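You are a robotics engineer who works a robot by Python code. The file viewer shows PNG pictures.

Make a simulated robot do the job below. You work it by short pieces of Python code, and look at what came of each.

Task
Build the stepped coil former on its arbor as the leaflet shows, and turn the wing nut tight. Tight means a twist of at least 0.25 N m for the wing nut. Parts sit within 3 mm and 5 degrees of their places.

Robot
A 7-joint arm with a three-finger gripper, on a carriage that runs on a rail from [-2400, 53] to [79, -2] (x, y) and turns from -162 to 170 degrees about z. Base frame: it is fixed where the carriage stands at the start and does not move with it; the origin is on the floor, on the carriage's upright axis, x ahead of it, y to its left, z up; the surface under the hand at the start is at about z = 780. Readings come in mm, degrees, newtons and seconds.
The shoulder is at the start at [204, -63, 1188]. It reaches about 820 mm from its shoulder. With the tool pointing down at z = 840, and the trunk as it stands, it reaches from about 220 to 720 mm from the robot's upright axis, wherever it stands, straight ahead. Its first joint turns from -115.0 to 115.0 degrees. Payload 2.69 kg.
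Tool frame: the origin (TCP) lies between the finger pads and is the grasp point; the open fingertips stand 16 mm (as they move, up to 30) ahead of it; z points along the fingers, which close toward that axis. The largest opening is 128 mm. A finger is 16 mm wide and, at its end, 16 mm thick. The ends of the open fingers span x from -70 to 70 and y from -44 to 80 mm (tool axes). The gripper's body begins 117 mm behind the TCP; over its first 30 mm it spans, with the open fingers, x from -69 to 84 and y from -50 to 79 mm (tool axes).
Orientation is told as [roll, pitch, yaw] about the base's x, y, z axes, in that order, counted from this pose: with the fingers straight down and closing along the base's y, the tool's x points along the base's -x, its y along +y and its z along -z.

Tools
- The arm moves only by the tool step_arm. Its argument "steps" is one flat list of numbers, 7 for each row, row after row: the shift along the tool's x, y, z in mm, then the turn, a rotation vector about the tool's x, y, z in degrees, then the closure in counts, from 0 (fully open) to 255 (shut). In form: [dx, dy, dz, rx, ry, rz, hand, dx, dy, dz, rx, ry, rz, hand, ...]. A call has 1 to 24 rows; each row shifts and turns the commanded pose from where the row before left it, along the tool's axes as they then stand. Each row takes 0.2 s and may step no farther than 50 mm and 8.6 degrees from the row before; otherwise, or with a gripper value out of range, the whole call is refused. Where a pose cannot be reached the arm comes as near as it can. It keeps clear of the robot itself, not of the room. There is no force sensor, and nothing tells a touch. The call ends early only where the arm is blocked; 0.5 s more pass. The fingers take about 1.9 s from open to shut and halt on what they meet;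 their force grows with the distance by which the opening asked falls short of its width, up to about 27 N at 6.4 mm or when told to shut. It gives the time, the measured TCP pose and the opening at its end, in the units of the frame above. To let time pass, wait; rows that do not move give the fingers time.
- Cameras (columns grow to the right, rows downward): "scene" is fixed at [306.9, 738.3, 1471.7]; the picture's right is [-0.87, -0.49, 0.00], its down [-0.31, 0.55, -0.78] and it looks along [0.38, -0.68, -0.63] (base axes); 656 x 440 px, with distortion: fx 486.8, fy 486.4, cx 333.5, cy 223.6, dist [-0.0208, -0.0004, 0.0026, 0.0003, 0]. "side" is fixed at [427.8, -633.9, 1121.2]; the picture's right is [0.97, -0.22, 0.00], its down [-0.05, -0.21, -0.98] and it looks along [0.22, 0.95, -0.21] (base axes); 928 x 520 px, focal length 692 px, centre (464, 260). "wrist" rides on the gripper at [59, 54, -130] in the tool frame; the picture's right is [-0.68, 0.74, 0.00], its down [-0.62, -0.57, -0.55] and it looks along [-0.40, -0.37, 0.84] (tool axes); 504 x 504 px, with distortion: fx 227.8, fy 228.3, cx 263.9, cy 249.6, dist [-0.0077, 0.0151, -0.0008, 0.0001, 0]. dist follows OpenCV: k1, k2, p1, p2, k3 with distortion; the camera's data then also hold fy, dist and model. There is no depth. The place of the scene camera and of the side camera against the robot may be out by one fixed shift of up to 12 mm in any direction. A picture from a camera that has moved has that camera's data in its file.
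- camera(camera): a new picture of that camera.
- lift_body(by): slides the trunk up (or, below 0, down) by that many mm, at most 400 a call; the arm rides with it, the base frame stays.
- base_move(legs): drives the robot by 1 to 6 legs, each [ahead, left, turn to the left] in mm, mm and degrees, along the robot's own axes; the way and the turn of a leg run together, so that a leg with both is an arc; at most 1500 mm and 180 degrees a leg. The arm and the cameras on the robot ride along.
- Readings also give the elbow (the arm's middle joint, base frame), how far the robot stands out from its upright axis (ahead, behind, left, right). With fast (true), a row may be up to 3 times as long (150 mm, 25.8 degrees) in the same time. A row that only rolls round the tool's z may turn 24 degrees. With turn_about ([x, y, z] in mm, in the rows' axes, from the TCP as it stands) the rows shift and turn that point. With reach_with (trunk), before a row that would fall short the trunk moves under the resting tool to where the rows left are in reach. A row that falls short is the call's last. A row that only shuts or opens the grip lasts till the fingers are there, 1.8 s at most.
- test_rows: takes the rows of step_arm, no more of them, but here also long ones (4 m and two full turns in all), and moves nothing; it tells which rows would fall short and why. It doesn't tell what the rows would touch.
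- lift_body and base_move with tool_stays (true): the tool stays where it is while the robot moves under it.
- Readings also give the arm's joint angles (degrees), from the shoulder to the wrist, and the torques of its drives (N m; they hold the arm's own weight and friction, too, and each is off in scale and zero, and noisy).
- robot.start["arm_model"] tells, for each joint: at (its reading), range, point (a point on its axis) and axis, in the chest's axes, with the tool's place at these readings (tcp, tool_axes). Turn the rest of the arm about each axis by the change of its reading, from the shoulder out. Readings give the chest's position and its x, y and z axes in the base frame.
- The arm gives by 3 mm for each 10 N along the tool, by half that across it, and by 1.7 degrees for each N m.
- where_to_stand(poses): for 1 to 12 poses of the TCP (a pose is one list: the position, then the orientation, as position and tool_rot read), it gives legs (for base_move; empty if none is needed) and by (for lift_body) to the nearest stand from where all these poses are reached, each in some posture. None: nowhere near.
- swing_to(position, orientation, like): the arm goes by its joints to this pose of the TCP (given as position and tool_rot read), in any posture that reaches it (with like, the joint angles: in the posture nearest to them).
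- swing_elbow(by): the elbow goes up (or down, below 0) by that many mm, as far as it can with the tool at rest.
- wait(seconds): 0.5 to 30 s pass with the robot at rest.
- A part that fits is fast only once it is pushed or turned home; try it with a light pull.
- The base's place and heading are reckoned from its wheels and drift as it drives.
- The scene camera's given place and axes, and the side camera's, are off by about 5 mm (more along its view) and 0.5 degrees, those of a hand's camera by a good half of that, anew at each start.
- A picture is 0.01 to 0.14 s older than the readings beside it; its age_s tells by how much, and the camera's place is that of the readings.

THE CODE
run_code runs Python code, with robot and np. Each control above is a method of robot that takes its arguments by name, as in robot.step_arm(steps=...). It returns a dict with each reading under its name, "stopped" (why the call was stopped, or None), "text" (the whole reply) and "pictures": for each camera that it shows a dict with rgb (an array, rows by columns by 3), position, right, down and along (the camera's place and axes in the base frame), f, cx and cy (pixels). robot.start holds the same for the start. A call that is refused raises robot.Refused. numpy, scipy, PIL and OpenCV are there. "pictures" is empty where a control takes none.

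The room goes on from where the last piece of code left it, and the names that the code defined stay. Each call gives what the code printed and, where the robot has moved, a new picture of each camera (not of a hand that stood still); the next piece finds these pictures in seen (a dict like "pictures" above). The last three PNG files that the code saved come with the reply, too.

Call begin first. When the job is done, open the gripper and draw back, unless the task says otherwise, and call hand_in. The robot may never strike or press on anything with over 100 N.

Request:
begin()

```text
The code runs in /workdir/runs/start0.
time_s: 0.0
position: [576.9, -133.5, 1165.7]
tool_rot: [0.0, 0.0, 0.1]
opening: 128.2
joint angles: [23.7, -13.0, 22.8, 79.1, -27.9, 93.4, -38.6]
joint torques: [0.01, -0.16, -11.91, -5.58, 0.04, -0.03, 0.03]
elbow: [344.6, -88.7, 1458.5]
trunk travel left (down, up): [-825.0, 165.0]
robot x, y, heading: [-2.5, 3.3, 0.0]
stands out: [657.0, 2613.0, 220.0, 219.0]
chest position: [-0.3, -0.7, 1207.4]
chest axes: [[1.0, 0.0, 0.0], [0.0, 1.0, 0.0], [0.0, 0.0, 1.0]]
at 0 s; pictures: scene, wrist, side
```

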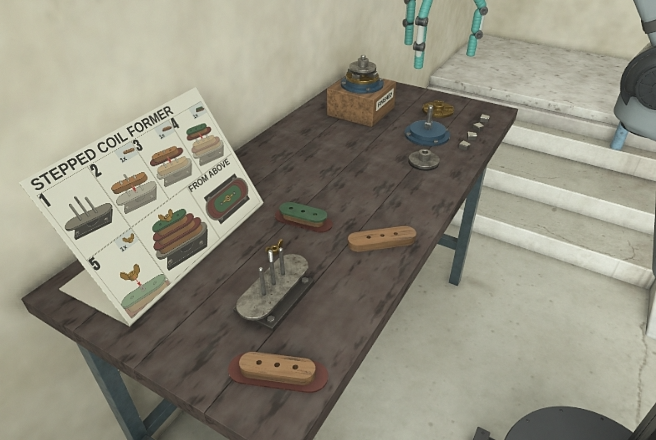

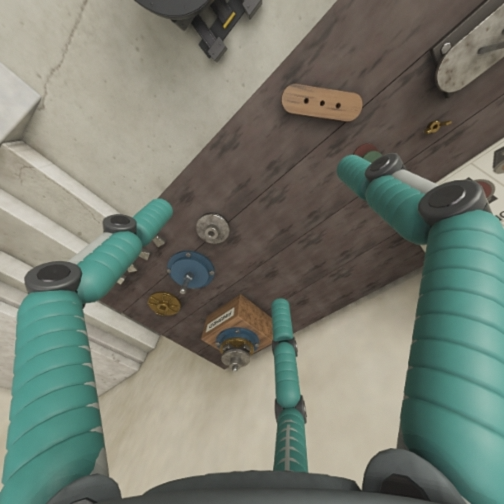

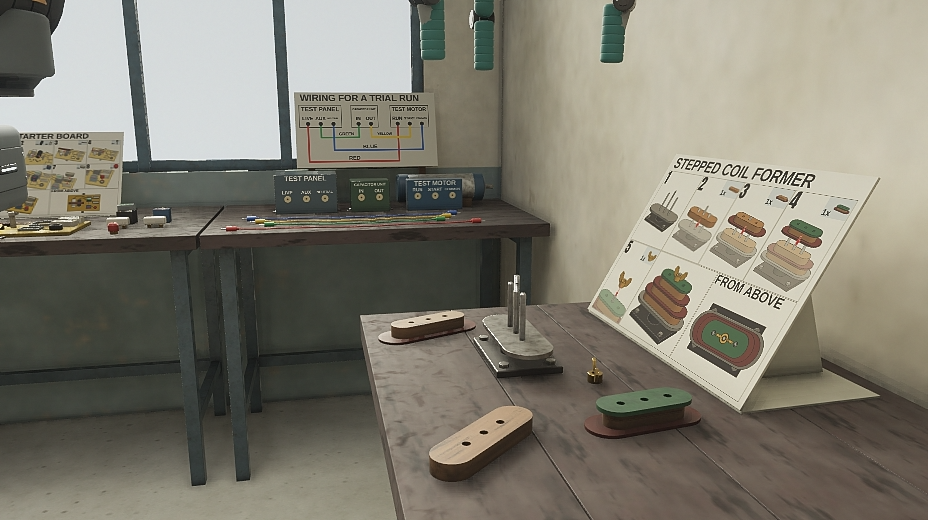

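```python
from PIL import Image
import cv2, json
S=robot.start
print({k:v for k,v in S.items() if k not in('pictures','text')})
for c,p in S['pictures'].items():
    print(c,{k:v for k,v in p.items() if k!='rgb'})
def crop(rgb,box,s,name):
    im=Image.fromarray(rgb).crop(box); im=im.resize((int(im.width*s),int(im.height*s)),Image.BICUBIC); im.save(name)
crop(S['pictures']['side']['rgb'],(580,140,890,420),4,'a.png')
crop(S['pictures']['scene']['rgb'],(10,80,280,330),4,'b.png')
crop(S['pictures']['side']['rgb'],(360,260,720,500),4,'c.png')
```

```text
{'stopped': None, 'time_s': 0.0, 'position': [576.9, -133.5, 1165.7], 'tool_rot': [0.0, 0.0, 0.1], 'opening': 128.2, 'joint angles': [23.7, -13.0, 22.8, 79.1, -27.9, 93.4, -38.6], 'joint torques': [0.01, -0.16, -11.91, -5.58, 0.04, -0.03, 0.03], 'elbow': [344.6, -88.7, 1458.5], 'trunk travel left (down, up)': [-825.0, 165.0], 'robot x, y, heading': [-2.5, 3.3, 0.0], 'stands out': [657.0, 2613.0, 220.0, 219.0], 'chest position': [-0.3, -0.7, 1207.4], 'chest axes': [[1.0, 0.0, 0.0], [0.0, 1.0, 0.0], [0.0, 0.0, 1.0]], 'arm_model': {'at': [23.69, -12.97, 22.83, 79.06, -27.92, 93.36, -38.64], 'range': [[-112.0, 112.0], [-135.0, 135.0], [-18.0, 155.0], [2.0, 147.0], [-164.0, 164.0], [-164.0, 164.0], [-172.0, 172.0]], 'point': [[60.0, 0.0, -100.0], [203.8, -63.1, -20.0], [203.8, -63.1, 0.0], [345.1, -89.8, 251.1], [423.9, -104.7, 270.1], [576.3, -133.6, 237.4], [576.3, -133.5, 167.4]], 'axis': [[0.0, 0.0, -1.0], [0.0, 0.0, -1.0], [0.1859, 0.9826, 0.0], [0.1859, 0.9826, 0.0], [0.9615, -0.182, -0.206], [0.5411, 0.6763, -0.4998], [0.0003, 0.0003, -1.0]], 'slides': [False, False, False, False, False, False, False], 'tcp': [576.4, -133.5, -42.6], 'tool_axes': [[-1.0, 0.0004, -0.0003], [0.0004, 1.0, 0.0003], [0.0003, 0.0003, -1.0]]}}
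scene {'position': array([ 306.9,  738.3, 1471.7]), 'right': array([-0.8707, -0.4917,  0.    ]), 'down': array([-0.3083,  0.5459, -0.7791]), 'along': array([ 0.3831, -0.6784, -0.6269]), 'f': 486.8, 'cx': 333.5, 'cy': 223.6, 'fy': 486.4, 'dist': array([-0.0208, -0.0004,  0.0026,  0.0003,  0.    ]), 'model': 'radial', 'age_s': 0.06}
wrist {'position': array([ 518.4,  -78.6, 1294.3]), 'right': array([ 6.759e-01,  7.369e-01, -3.000e-04]), 'down': array([ 0.6166, -0.5654,  0.5479]), 'along': array([ 0.4036, -0.3705, -0.8366]), 'f': 227.8, 'cx': 263.9, 'cy': 249.6, 'fy': 228.3, 'dist': array([-0.0077,  0.0151, -0.0008,  0.0001,  0.    ]), 'model': 'radial', 'age_s': 0.024}
side {'position': array([ 427.8, -633.9, 1121.2]), 'right': array([ 0.9748, -0.2232,  0.    ]), 'down': array([-0.0473, -0.2066, -0.9773]), 'along': array([ 0.2182,  0.9526, -0.2119]), 'f': 691.5, 'cx': 464.0, 'cy': 260.0, 'age_s': 0.108}
at 0 s; pictures: a.png, b.png, c.png
```

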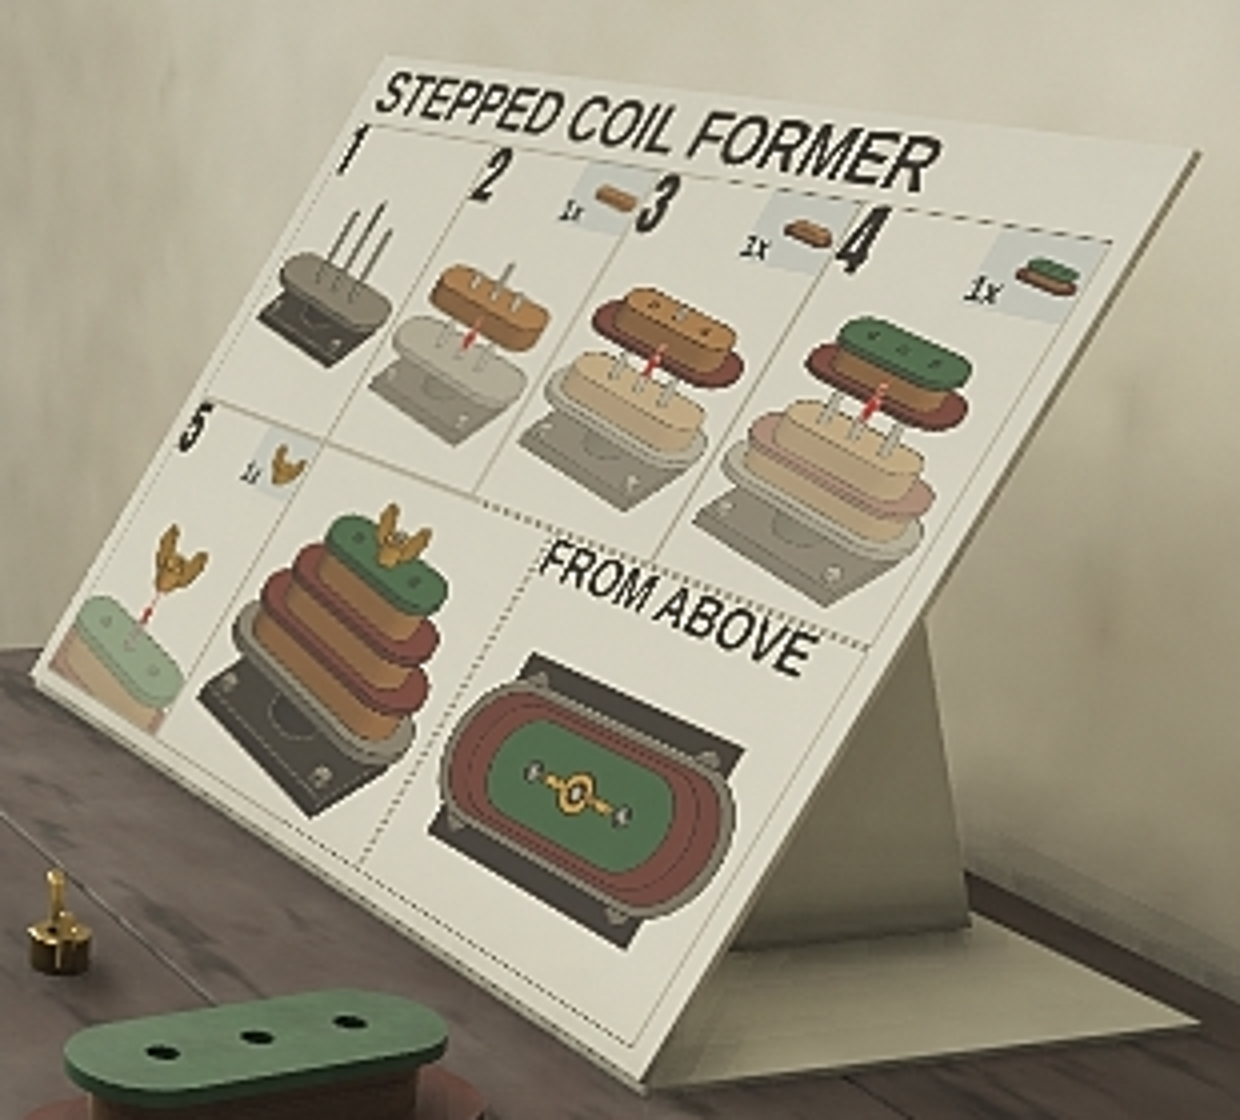

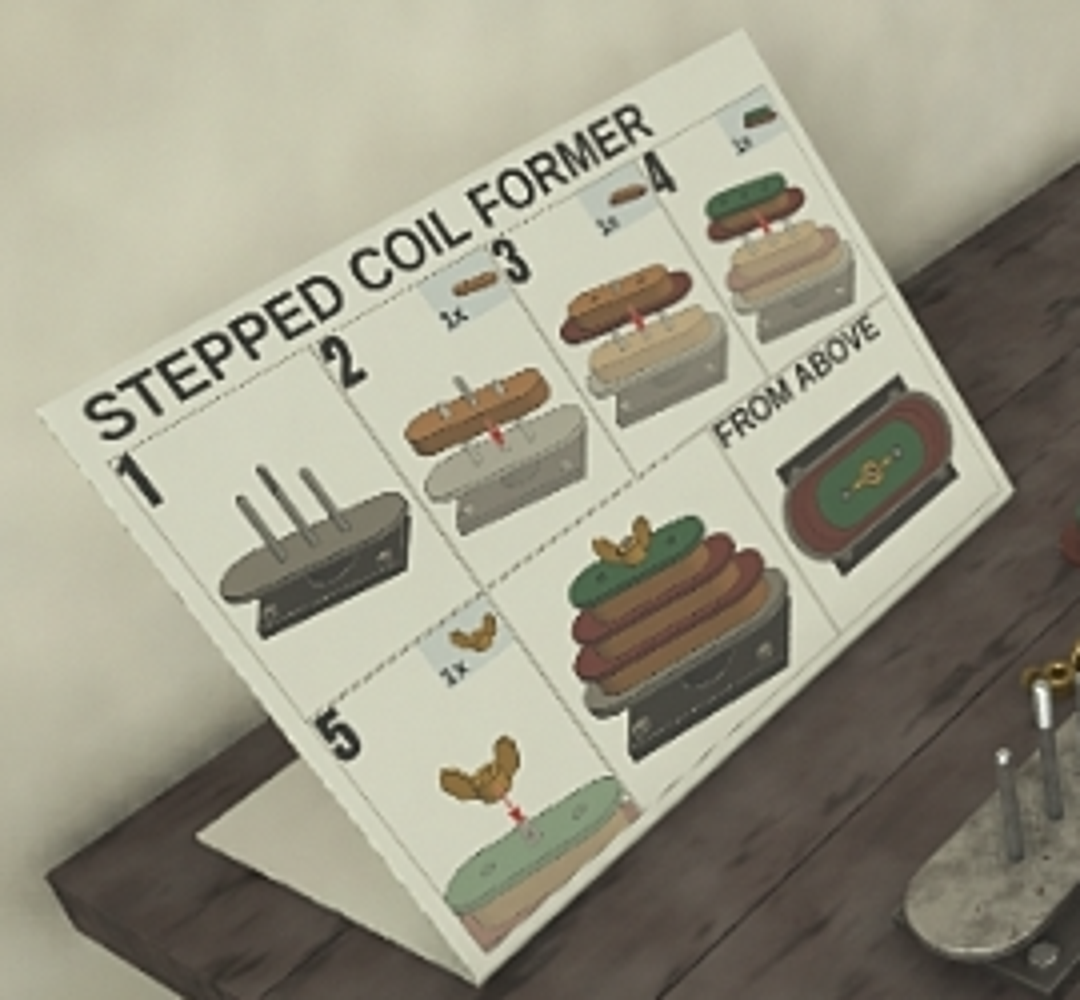

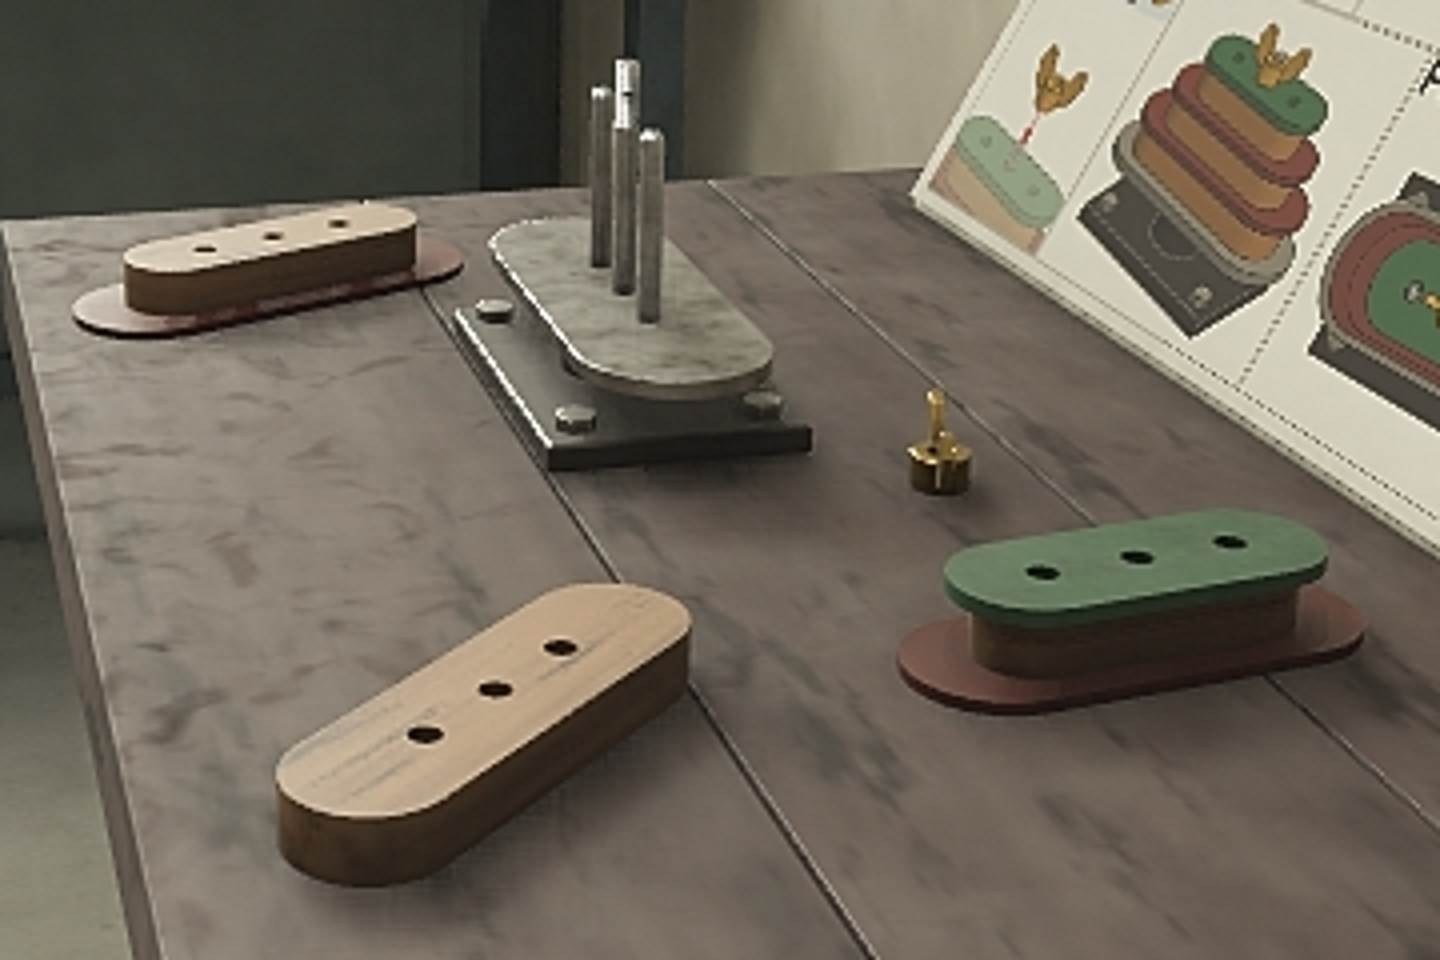

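```python
from scipy.spatial.transform import Rotation as Rot
from scipy.optimize import least_squares
np.set_printoptions(precision=2,suppress=True,linewidth=160)
def K_of(p):
    return np.array([[p['f'],0,p['cx']],[0,p.get('fy',p['f']),p['cy']],[0,0,1.]]), np.array(p.get('dist',np.zeros(5)),float)
def Rc(p):
    M=np.array([p['right'],p['down'],p['along']],float)
    u,s,vt=np.linalg.svd(M); return u@vt
def ray(p,uv):
    K,d=K_of(p)
    n=cv2.undistortPoints(np.array(uv,float).reshape(-1,1,2),K,d).reshape(-1,2)
    v=np.c_[n,np.ones(len(n))]@Rc(p)
    v/=np.linalg.norm(v,axis=1)[:,None]
    return v
def proj(p,X):
    K,d=K_of(p)
    X=np.array(X,float).reshape(-1,3)
    c=(X-np.array(p['position']))@Rc(p).T
    x=c[:,0]/c[:,2];y=c[:,1]/c[:,2];r2=x*x+y*y
    k=1+d[0]*r2+d[1]*r2*r2+d[4]*r2**3
    xd=x*k+2*d[2]*x*y+d[3]*(r2+2*x*x); yd=y*k+d[2]*(r2+2*y*y)+2*d[3]*x*y
    return np.c_[K[0,0]*xd+K[0,2],K[1,1]*yd+K[1,2]]
def onz(p,uv,z):
    v=ray(p,uv);o=np.array(p['position'])
    return o+v*((z-o[2])/v[:,2])[:,None]
def tri(obs):
    A=np.zeros((3,3));b=np.zeros(3)
    for p,uv in obs:
        v=ray(p,uv)[0];M=np.eye(3)-np.outer(v,v);A+=M;b+=M@np.array(p['position'])
    X=np.linalg.solve(A,b)
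    return X,[np.round(proj(p,X)[0]-uv,1) for p,uv in obs]
P0=S['pictures']
sc,sd,wr=P0['scene'],P0['side'],P0['wrist']
print('A',tri([(sc,(383,235)),(sd,(483.7,432.2)),(wr,(322,103))]))
print('B',tri([(sc,(278,365)),(sd,(428,319))]))
print('C',tri([(sc,(303,210)),(sd,(644,399))]))
print('stud',tri([(sc,(270,250)),(sd,(517,275))]))
print('pin1',tri([(sc,(260.5,267.5)),(sd,(510,282))]))
print('nut',tri([(sc,(276,252)),(sd,(595,375)),(wr,(434,127))]))
print('leaf corner',tri([(sc,(263,203)),(sd,(741,411))]),tri([(sc,(130,326)),(sd,(588,311))]),tri([(sc,(196,88)),(sd,(879,178))]),tri([(sc,(20,182)),(sd,(676,154))]))
crop(sc['rgb'],(210,180,430,410),5,'a.png')
```

```text
A (array([596.82,  -2.97, 801.79]), [array([3.3, 1.7]), array([ 3.7, -1.8]), array([1.6, 1.3])])
B (array([607.15, 378.68, 807.44]), [array([2.4, 2.1]), array([ 2.9, -1.5])])
C (array([786.73,  19.87, 811.66]), [array([1.5, 2. ]), array([ 3.9, -3.3])])
stud (array([707.68, 245.71, 904.11]), [array([1.9, 2.3]), array([ 2.9, -2.4])])
pin1 (array([707.42, 275.84, 887.14]), [array([2.2, 2.5]), array([ 3.2, -2.5])])
nut (array([778.83, 139.48, 788.75]), [array([1.7, 0.2]), array([1.6, 1.2]), array([ 2.5, -0.6])])
leaf corner (array([904.75,  14.4 , 786.58]), [array([0.9, 1.3]), array([ 2.4, -2.2])]) (array([893.19, 430.97, 786.86]), [array([1.4, 1.9]), array([ 1.8, -1.6])]) (array([1053.07,   18.02, 1046.82]), [array([-0. , -0.1]), array([-0.1,  0.1])]) (array([1039.73,  433.44, 1050.38]), [array([0.5, 1.1]), array([ 0.6, -0.9])])
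at 0 s; pictures: a.png
```

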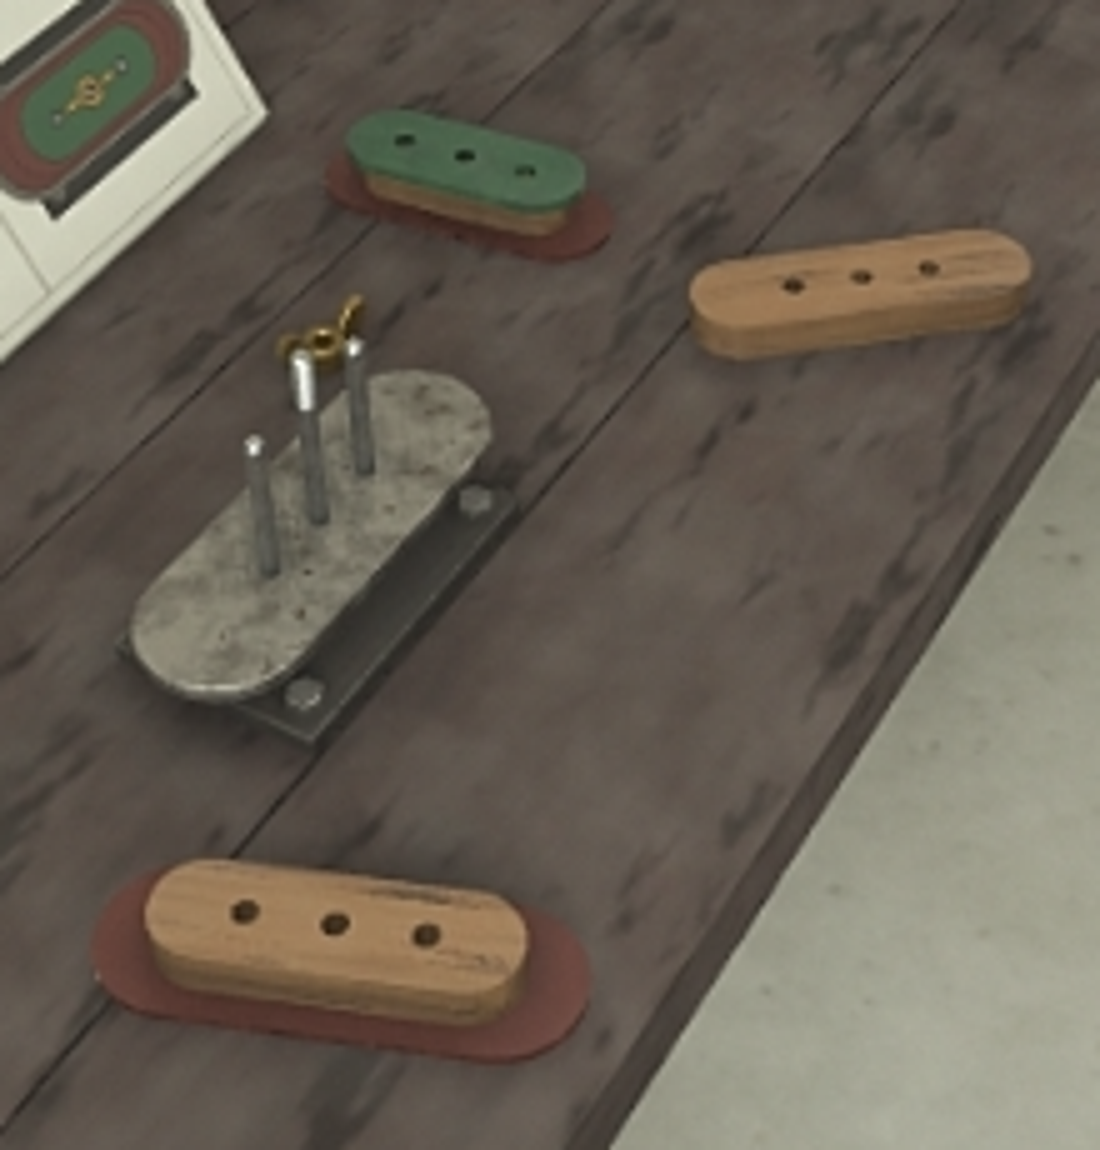

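```python
R0=np.diag([-1.,1,-1])
def Rm(rpy): return Rot.from_euler('xyz',rpy,degrees=True).as_matrix()@R0
def rpy_of(R): return Rot.from_matrix(R@R0.T).as_euler('xyz',degrees=True)
poses=[[597,-3,800,0,0,45],[607,379,800,0,0,20],[787,20,800,0,0,20],[707,245,830,0,0,90],[707,245,980,0,0,90],[707,245,920,0,0,-90],[779,139,800,0,0,0],[779,139,950,0,0,90]]
r=robot.where_to_stand(poses=poses);print(r)
for uv in [(360,315),(397,519),(590,302)]: print(onz(sd,uv,780))
for uv in [(517,108),(312,439),(22,299)]: print(onz(sc,uv,780))
print(onz(sd,[(466.5,443.7),(483.7,432.2),(500,422)],803),onz(sc,[(368.8,237),(382.4,235.4),(395.8,233.6)],803))
print(onz(sd,[(411.3,322.3),(428,319),(444.3,316)],806),onz(sc,[(259,362.4),(277,365),(295.4,367)],806))
print(onz(sd,[(620.8,403),(644,399.3),(667.3,395.5)],812),onz(sc,[(291,208),(303,211),(315,214.4)],812))
```

```text
{'stopped': None, 'text': 'legs: [[76.7, -1.7, 0.0], [0.0, 0.0, 30.0]]\nby: 0.0', 'legs': [[76.7, -1.7, 0.0], [0.0, 0.0, 30.0]], 'by': 0.0, 'pictures': {}}
[[507.66 508.44 780.  ]]
[[ 490.38 -104.43  780.  ]]
[[921.98 497.32 780.  ]]
[[ 506.4  -825.19  780.  ]]
[[509.72 443.24 780.  ]]
[[1137.    482.91  780.  ]]
[[568.92 -28.64 803.  ]
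 [591.45  -8.51 803.  ]
 [613.89  10.34 803.  ]] [[628.14  17.36 803.  ]
 [605.28  -1.61 803.  ]
 [582.87 -21.13 803.  ]]
[[574.5  365.41 806.  ]
 [602.19 376.49 806.  ]
 [629.83 386.48 806.  ]] [[642.83 387.64 806.  ]
 [614.77 377.4  806.  ]
 [587.05 366.02 806.  ]]
[[748.5    7.84 812.  ]
 [777.53  11.22 812.  ]
 [807.56  14.91 812.  ]] [[820.99  22.62 812.  ]
 [791.48  18.79 812.  ]
 [761.69  16.25 812.  ]]
at 0 s; pictures: scene, wrist, side
```

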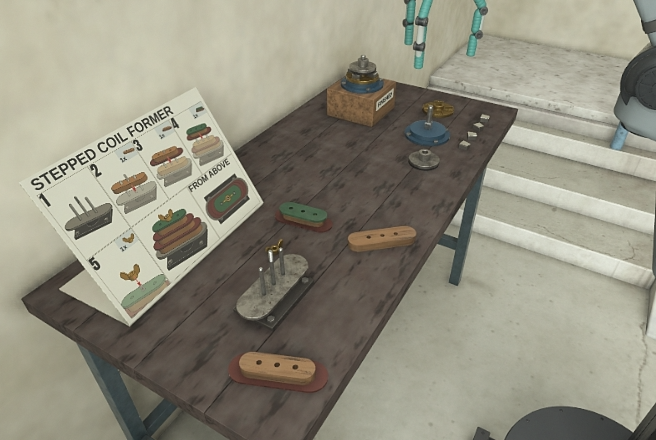

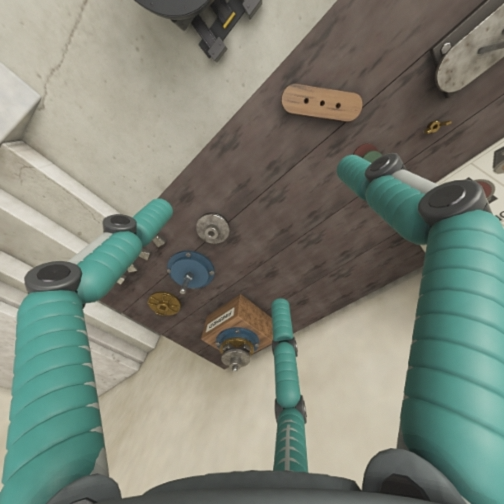

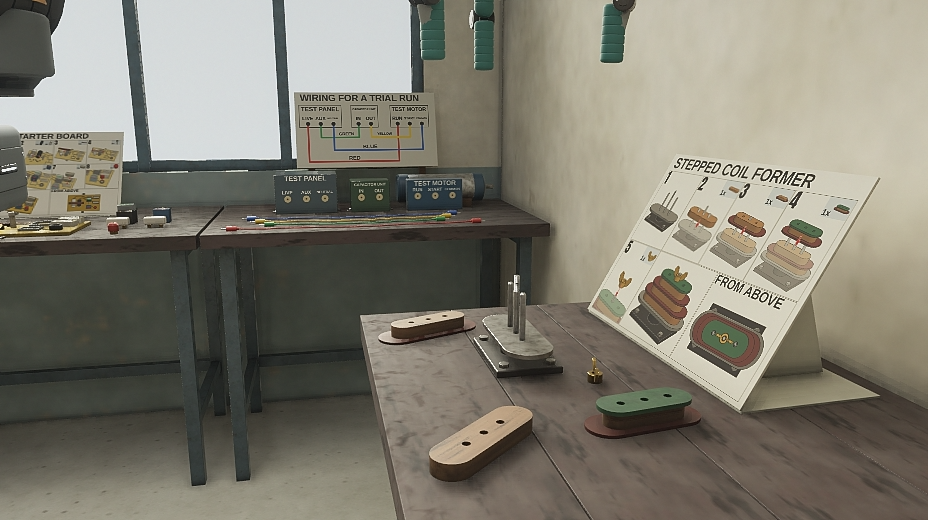

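```python
def show(r):
    print({k:r[k] for k in ('stopped','time_s','position','tool_rot','opening','joint angles','joint torques') if k in r})
r=robot.base_move(legs=[[76.7,-1.7,0],[0,0,28]]);print(r['text']);last=r
```

```text
time_s: 2.3
position: [647.3, 151.3, 1165.1]
tool_rot: [-0.2, 0.0, 27.9]
opening: 128.2
joint angles: [23.6, -13.0, 22.9, 79.0, -28.2, 93.4, -38.5]
joint torques: [1.27, -0.12, -12.66, -5.55, 0.01, -0.1, 0.05]
elbow: [423.7, 81.0, 1462.8]
trunk travel left (down, up): [-825.0, 165.0]
robot x, y, heading: [77.3, -3.6, 28.1]
stands out: [657.0, 2405.0, 1416.0, 219.0]
chest position: [76.7, -1.1, 1206.5]
chest axes: [[0.8837, 0.4681, -0.0002], [-0.4681, 0.8837, -0.0005], [0.0, 0.0006, 1.0]]
at 2 s; pictures: scene, wrist, side
```

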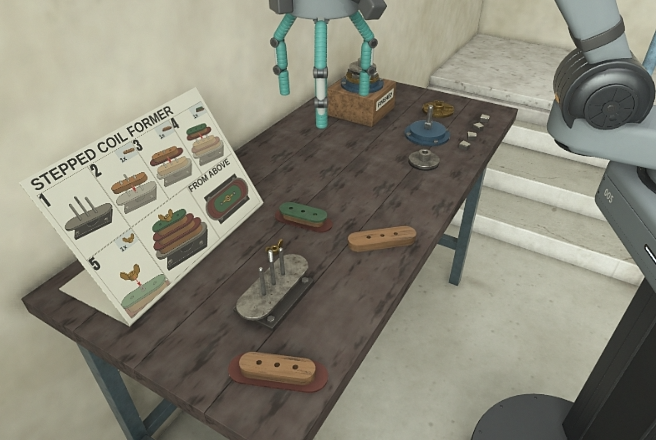

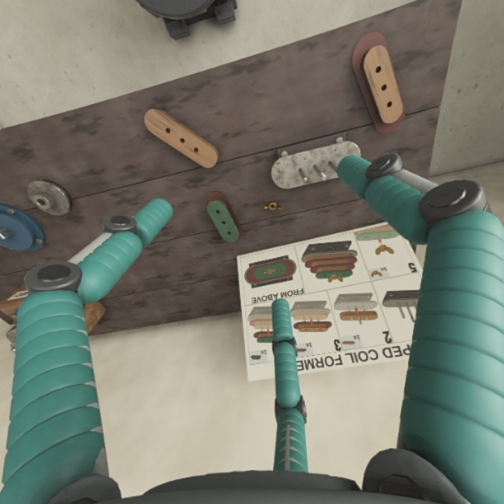

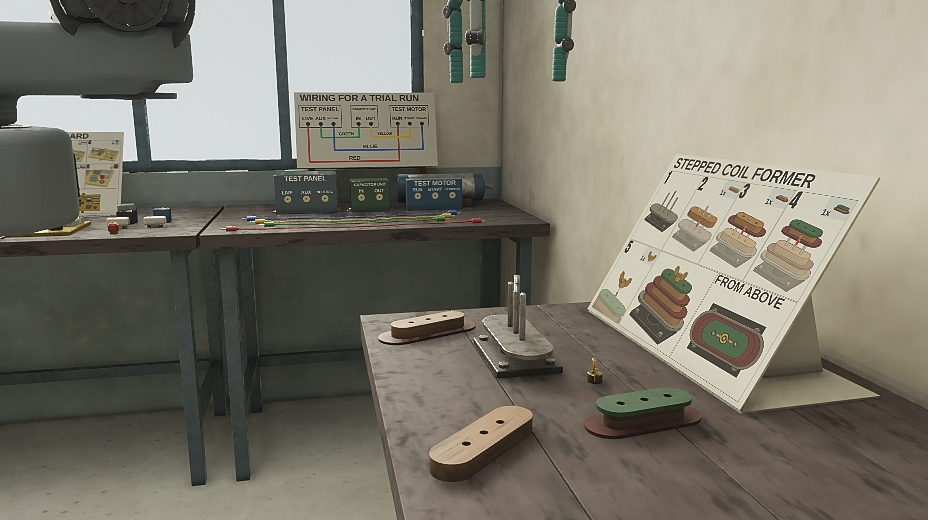

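```python
import time
cur={'p':np.array(last['position'],float),'R':Rm(last['tool_rot']),'h':0}
def upd(r):
    global last
    last=r; cur['p']=np.array(r['position'],float); cur['R']=Rm(r['tool_rot'])
def rows_to(p0,Ra,p1,Rb,h,step=40,rstep=8.0,rv=None):
    if rv is None: rv=Rot.from_matrix(Ra.T@Rb).as_rotvec(degrees=True)
    n=int(max(1,np.ceil(np.linalg.norm(p1-p0)/step),np.ceil(np.linalg.norm(rv)/rstep)))
    rows=[];R=Ra.copy()
    for i in range(n):
        d=R.T@((p1-p0)/n)
        rows.append([*d,*(rv/n),h]); R=R@Rot.from_rotvec(rv/n,degrees=True).as_matrix()
    return rows
def run_rows(rows,**kw):
    r=None
    for i in range(0,len(rows),24):
        r=robot.step_arm(steps=[float(x) for row in rows[i:i+24] for x in row],**kw); upd(r)
        if r['stopped']: print('STOPPED',r['stopped']); break
    return r
def goto(p,rpy,h=None,step=40,rstep=8.0,test=False,verbose=True):
    if h is None: h=cur['h']
    rows=rows_to(cur['p'],cur['R'],np.array(p,float),Rm(rpy),h,step,rstep)
    if test:
        return robot.test_rows(steps=[float(x) for row in rows[:24] for x in row])['text']
    cur['h']=h
    r=run_rows(rows)
    if verbose: print('goto',np.array(p),np.array(rpy),'->',r['position'],r['tool_rot'],r['opening'],r['joint angles'],r['time_s'])
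    return r
print(goto([680,240,1000],[0,0,28],test=True))
r=goto([680,240,1000],[0,0,28]);print(r['text']);print(r['pictures'].keys())
```

```text
every row is in reach
goto [ 680  240 1000] [ 0  0 28] -> [678.5, 238.0, 1001.5] [0.0, 0.1, 27.9] 128.2 [16.9, -13.6, 44.8, 80.4, -17.5, 64.3, -20.7] 3.8
time_s: 3.8
position: [678.5, 238.0, 1001.5]
tool_rot: [0.0, 0.1, 27.9]
opening: 128.2
joint angles: [16.9, -13.6, 44.8, 80.4, -17.5, 64.3, -20.7]
joint torques: [0.4, -0.49, -15.17, -5.21, 0.13, -0.09, 0.01]
elbow: [489.1, 149.8, 1387.1]
joints allow a turn about the tool's z of: [200.0, -150.0]
trunk travel left (down, up): [-825.0, 165.0]
robot x, y, heading: [77.3, -3.5, 28.1]
stands out: [727.0, 2405.0, 1415.0, 219.0]
chest position: [75.1, -3.1, 1207.4]
chest axes: [[0.8838, 0.4678, 0.0006], [-0.4678, 0.8838, 0.0002], [-0.0004, -0.0004, 1.0]]
dict_keys([])
at 4 s; pictures: scene, wrist, side
```

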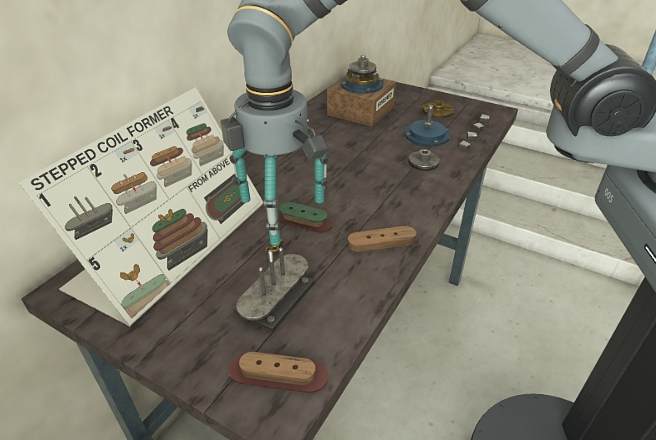

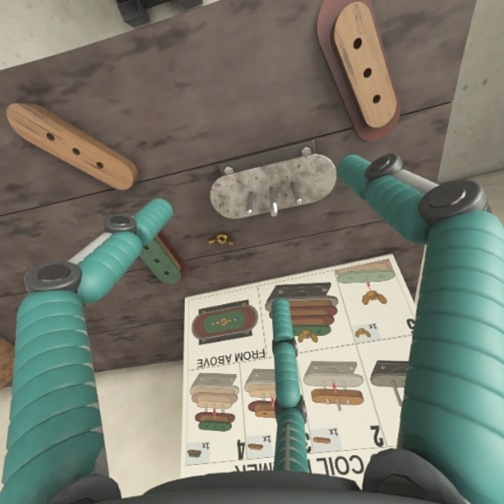

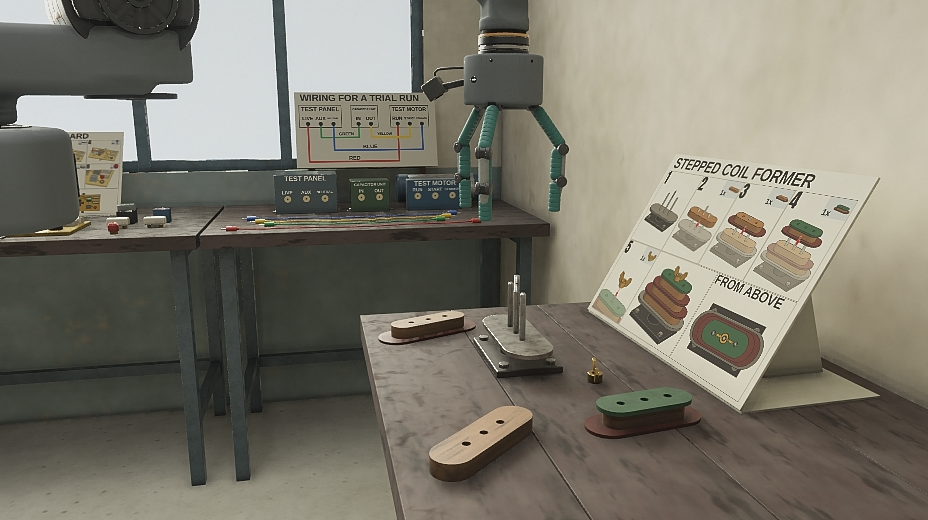

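```python
cmd={'p':np.array([680.,240,1000]),'R':Rm([0,0,28]),'h':0}
LOG=[]
def mv(p=None,rpy=None,h=None,step=40,rstep=8.0,R=None,rv=None,verbose=True,**kw):
    if h is None: h=cmd['h']
    p=cmd['p'].copy() if p is None else np.array(p,float)
    if R is None: R=cmd['R'].copy() if rpy is None else Rm(rpy)
    if rv is not None: R=cmd['R']@Rot.from_rotvec(rv,degrees=True).as_matrix(); rv=np.array(rv,float)
    rows=rows_to(cmd['p'],cmd['R'],p,R,h,step,rstep,rv)
    r=run_rows(rows,**kw)
    cmd.update(p=p,R=R,h=h)
    LOG.append((p.copy(),R.copy(),h,r))
    if verbose: rep(r)
    return r
def rep(r):
    dR=Rot.from_matrix(Rm(r['tool_rot'])@cmd['R'].T).as_rotvec(degrees=True)
    print('cmd',cmd['p'],rpy_of(cmd['R']),'err',np.array(r['position'])-cmd['p'],dR,'chest',r['chest position'],'op',r['opening'],'q',r['joint angles'],'t',r['time_s'])
V=[]
def snap(cams=('wrist',),tag=''):
    d={'p':cmd['p'].copy(),'R':cmd['R'].copy(),'h':cmd['h'],'tag':tag}
    for c in cams:
        r=robot.camera(camera=c); d[c]=r['pictures'][c]; d['r']=r
    V.append(d); return d
d=snap(('wrist','side','scene'));print(d['r']['text'])
for p,y in [([700,245,960],28),([700,245,960],88),([700,245,960],148),([700,245,960],-32),([700,245,960],-92)]:
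    if y==-32: mv(p,[0,0,58],verbose=False)
    mv(p,[0,0,y]); d=snap(('wrist','side','scene')); print(d['r'].get('position'),d['wrist']['position'])
def sheet(ims,name,cols=3,s=1):
    ims=[Image.fromarray(i) if isinstance(i,np.ndarray) else i for i in ims]
    w=max(i.width for i in ims);h=max(i.height for i in ims);rows=(len(ims)+cols-1)//cols
    o=Image.new('RGB',(w*cols,h*rows))
    for k,i in enumerate(ims): o.paste(i,((k%cols)*w,(k//cols)*h))
    if s!=1:o=o.resize((int(o.width*s),int(o.height*s)),Image.BICUBIC)
    o.save(name)
sheet([v['wrist']['rgb'] for v in V],'a.png')
```

```text
taken
cmd [700. 245. 960.] [ 0.  0. 28.] err [ 1.1 -2.  -0.4] [-0.05  0.09 -0.1 ] chest [75.4, -2.7, 1207.4] op 128.2 q [16.2, -12.1, 53.1, 74.0, -16.7, 62.1, -20.8] t 4.7
None [ 624.2  263.6 1090. ]
cmd [700. 245. 960.] [ 0.  0. 88.] err [-0.3 -1.  -0.3] [-0.01 -0.2   0.4 ] chest [75.6, -2.7, 1207.4] op 128.2 q [21.0, -18.7, 53.5, 73.0, -16.9, 62.5, -79.7] t 6.6
None [ 645.1  187.  1089.2]
cmd [700. 245. 960.] [  0.   0. 148.] err [ 0.4 -0.8  1.3] [0.14 0.03 0.1 ] chest [75.9, -1.4, 1208.2] op 128.2 q [24.8, -23.5, 54.5, 70.9, -17.2, 64.0, -138.9] t 8.7
None [ 724.   165.6 1089.7]
cmd [700. 245. 960.] [  0.   0. -32.] err [ 1.1 -0.6 -0.3] [ 0.14  0.03 -0.1 ] chest [76.6, -2.4, 1207.6] op 128.2 q [10.6, -4.7, 52.6, 74.8, -16.4, 61.7, 37.3] t 14.4
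None [ 681.2  322.2 1091.5]
cmd [700. 245. 960.] [  0.   0. -92.] err [ 0.3 -1.9  0.8] [ 0.11  0.2  -0.5 ] chest [76.6, -2.4, 1207.6] op 128.2 q [3.1, 5.5, 52.4, 75.3, -16.3, 61.3, 95.1] t 16.4
None [ 758.2  300.1 1088.9]
at 16 s; pictures: scene, wrist, side, a.png
```

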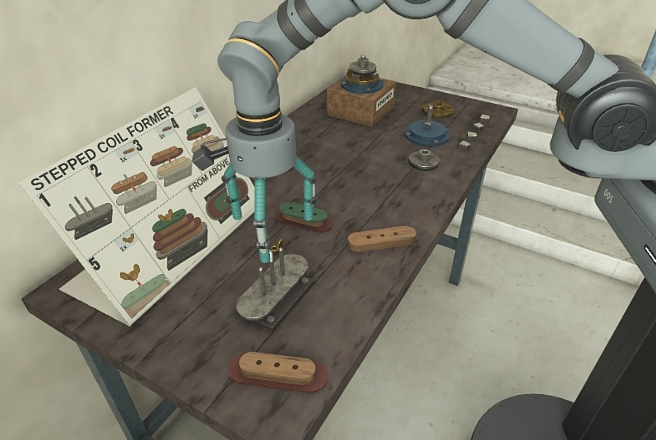

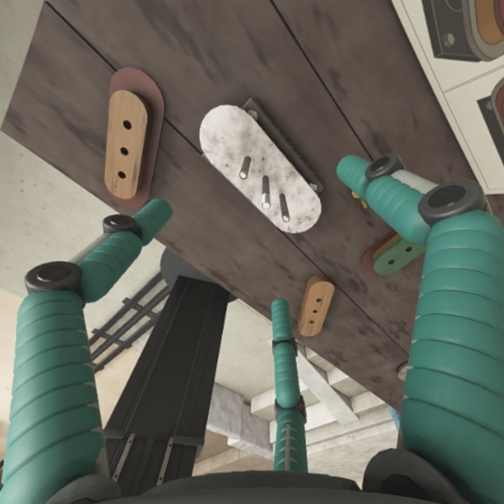

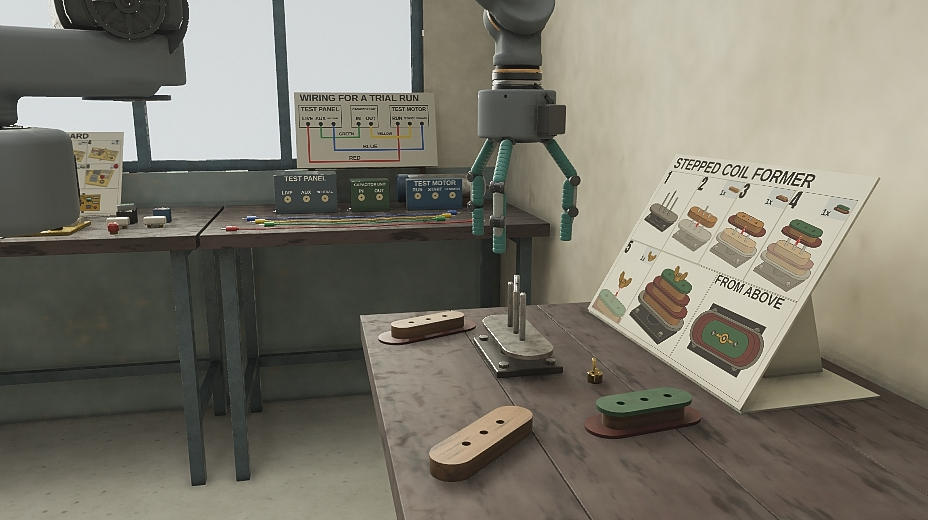

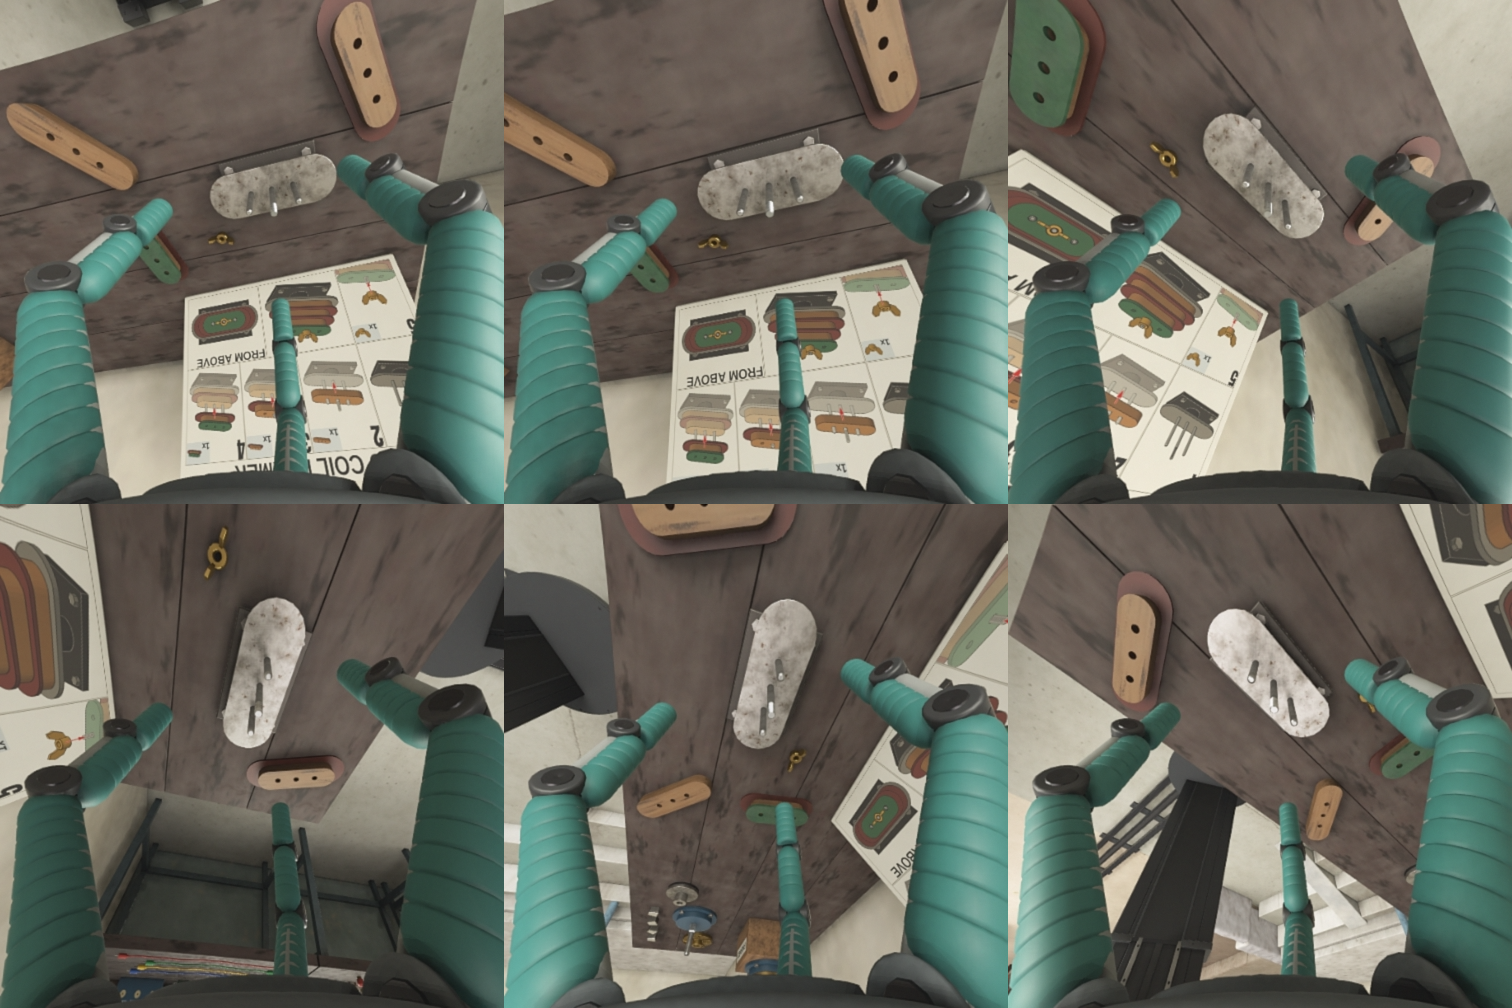

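```python
mv([700,245,960],[0,0,-30],verbose=False)
for p,y in [([640,340,950],-30),([640,340,950],21),([680,150,950],21),([620,20,950],41),([620,20,900],41),([620,20,900],100),([760,40,920],100),([760,40,920],7),([760,40,920],-50),([770,130,950],-50),([770,130,950],20),([770,130,950],90)]:
    mv(p,[0,0,y]); d=snap(('wrist','side','scene'))
sheet([v['wrist']['rgb'] for v in V[6:]],'a.png',cols=4)
```

```text
cmd [640. 340. 950.] [  0.   0. -30.] err [ 0.7 -1.  -2.2] [-0.27 -0.07 -0.  ] chest [76.5, -2.2, 1207.6] op 128.2 q [1.5, -6.9, 51.7, 80.2, -15.4, 56.2, 48.6] t 19.3
cmd [640. 340. 950.] [ 0.  0. 21.] err [ 0.1 -1.3 -1.2] [-0.22  0.02  0.3 ] chest [76.6, -2.5, 1207.6] op 128.2 q [6.4, -13.6, 51.9, 79.3, -15.5, 57.1, -1.2] t 21.2
cmd [680. 150. 950.] [ 0.  0. 21.] err [ 1.5 -2.1 -0.3] [-0.09 -0.04  0.1 ] chest [75.8, 0.3, 1207.4] op 128.2 q [22.1, -9.2, 45.6, 93.5, -12.6, 47.5, -18.4] t 22.8
cmd [620.  20. 950.] [ 0.  0. 41.] err [0.6 0.8 1.5] [ 0.33 -0.38 -0.1 ] chest [76.5, -1.3, 1207.3] op 128.2 q [36.1, -10.8, 35.4, 117.0, -7.4, 31.6, -47.1] t 24.1
cmd [620.  20. 900.] [ 0.  0. 41.] err [-0.7 -0.4  0.9] [ 0.01  0.14 -0.  ] chest [76.4, -1.3, 1207.3] op 128.2 q [35.7, -10.3, 44.0, 116.3, -5.8, 23.0, -44.3] t 25.0
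cmd [620.  20. 900.] [  0.   0. 100.] err [ 0.  -2.   0.8] [-0.3  -0.05  0.1 ] chest [76.4, -1.4, 1207.3] op 128.2 q [42.4, -20.1, 44.7, 115.1, -6.7, 23.4, -99.7] t 26.9
cmd [760.  40. 920.] [  0.   0. 100.] err [ 0.  -2.4 -0.1] [-0.05  0.3  -0.2 ] chest [76.3, -1.3, 1207.3] op 128.2 q [34.8, -10.7, 62.1, 64.2, -17.2, 63.4, -113.2] t 28.1
cmd [760.  40. 920.] [0. 0. 7.] err [ 0.5 -1.4  0.6] [-0.14  0.29 -0.3 ] chest [76.6, -1.4, 1207.3] op 128.2 q [24.7, 2.6, 61.5, 65.7, -16.8, 62.0, -22.8] t 30.9
cmd [760.  40. 920.] [  0.   0. -50.] err [0.1 0.  1.3] [-0.05  0.22 -0.4 ] chest [76.5, -2.4, 1209.2] op 128.2 q [20.4, 8.4, 62.1, 64.8, -16.9, 62.4, 32.7] t 32.8
cmd [770. 130. 950.] [  0.   0. -50.] err [ 1.6 -1.6  2.2] [-0.05  0.22  0.  ] chest [76.4, -2.9, 1209.2] op 128.2 q [15.7, 3.9, 63.4, 53.6, -21.0, 74.6, 37.7] t 33.9
cmd [770. 130. 950.] [ 0.  0. 20.] err [-1.1 -1.7  0. ] [0.06 0.13 0.4 ] chest [76.4, -2.2, 1209.2] op 128.2 q [23.0, -5.4, 63.0, 55.1, -20.2, 73.1, -30.4] t 36.1
cmd [770. 130. 950.] [ 0.  0. 90.] err [-0.9 -0.7  1.3] [ 0.  -0.2  0.3] chest [76.5, -2.4, 1209.2] op 128.2 q [28.4, -12.6, 63.1, 54.6, -20.4, 73.2, -98.6] t 38.2
at 38 s; pictures: scene, wrist, side
```

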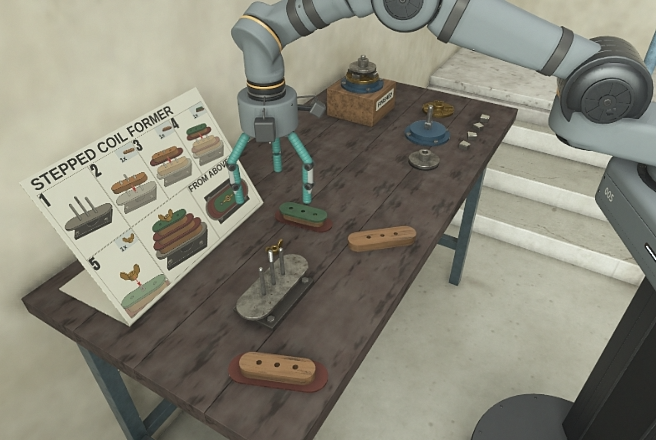

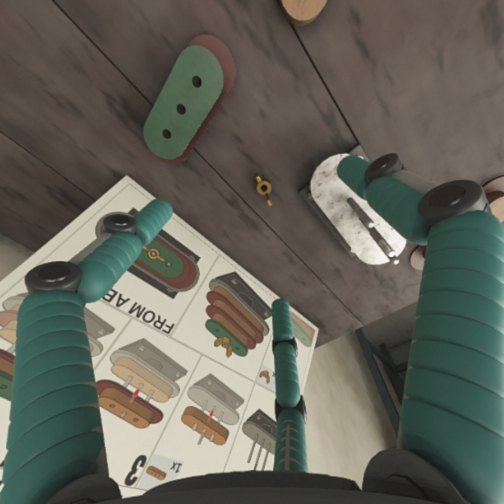

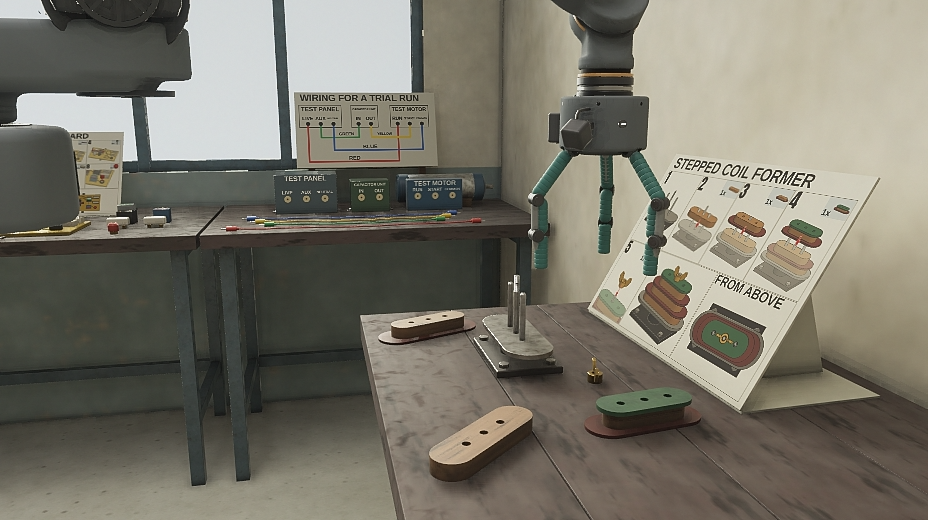

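```python
W=[v['wrist']['rgb'].astype(float) for v in V]
# nominal hand-eye from start
p0=np.array(S['position']);Rs=Rm(S['tool_rot'])
Ts=[];Rs_=[]
for v,(l) in zip(V[1:],[None]*99):
    pass
print(Rs.T@(wr['position']-p0)); print(Rc(wr)@Rs)
he_t0=Rs.T@(wr['position']-p0); he_R0=Rc(wr)@Rs
# finger mask
st=np.stack(W); 
teal=np.mean([(w[...,1]>w[...,0]+15)&(w[...,2]>w[...,0]+10) for w in W],0)>0.6
m=np.zeros((504,504),np.uint8)
for poly in [[(0,504),(15,290),(25,255),(100,212),(160,193),(180,215),(105,300),(112,470),(135,490),(200,465),(270,465),(268,295),(295,295),(312,410),(312,465),(365,465),(398,440),(408,250),(333,175),(345,148),(400,148),(480,178),(504,210),(504,504)]]:
    cv2.fillPoly(m,[np.array(poly,np.int32)],1)
FM=cv2.dilate(m|teal.astype(np.uint8),np.ones((5,5),np.uint8))>0
def cam_of(p,R,het=None,heR=None):
    het=HE['t'] if het is None else het; heR=HE['R'] if heR is None else heR
    M=heR@R.T
    return {'position':p+R@het,'right':M[0],'down':M[1],'along':M[2],'f':wr['f'],'fy':wr['fy'],'cx':wr['cx'],'cy':wr['cy'],'dist':wr['dist']}
HE={'t':he_t0.copy(),'R':he_R0.copy()}
def ortho(cam,rgb,z,x0,x1,y0,y1,res,mask=None,interp=cv2.INTER_CUBIC):
    xs=np.arange(x0,x1,res);ys=np.arange(y1,y0,-res)
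    X,Y=np.meshgrid(xs,ys);P=np.c_[X.ravel(),Y.ravel(),np.full(X.size,z)]
    uv=proj(cam,P).reshape(*X.shape,2).astype(np.float32)
    front=((P-cam['position'])@cam['along']).reshape(X.shape)>20
    o=cv2.remap(rgb,uv[...,0],uv[...,1],interp)
    ok=front&(uv[...,0]>2)&(uv[...,0]<rgb.shape[1]-3)&(uv[...,1]>2)&(uv[...,1]<rgb.shape[0]-3)
    if mask is not None: ok&=cv2.remap(mask.astype(np.uint8),uv[...,0],uv[...,1],cv2.INTER_NEAREST)==0
    o[~ok]=0
    return o,ok
OO=[ortho(cam_of(v['p'],v['R']),v['wrist']['rgb'],780,480,920,-150,520,1.0,FM) for v in V]
sheet([o for o,k in OO],'a.png',cols=6,s=0.55)
sheet([v['wrist']['rgb'] for v in V[6:]],'b.png',cols=4,s=0.75)
```

```text
[  58.4   55.  -128.6]
[[-0.68  0.74  0.  ]
 [-0.62 -0.57 -0.55]
 [-0.4  -0.37  0.84]]
at 38 s; pictures: a.png, b.png
```

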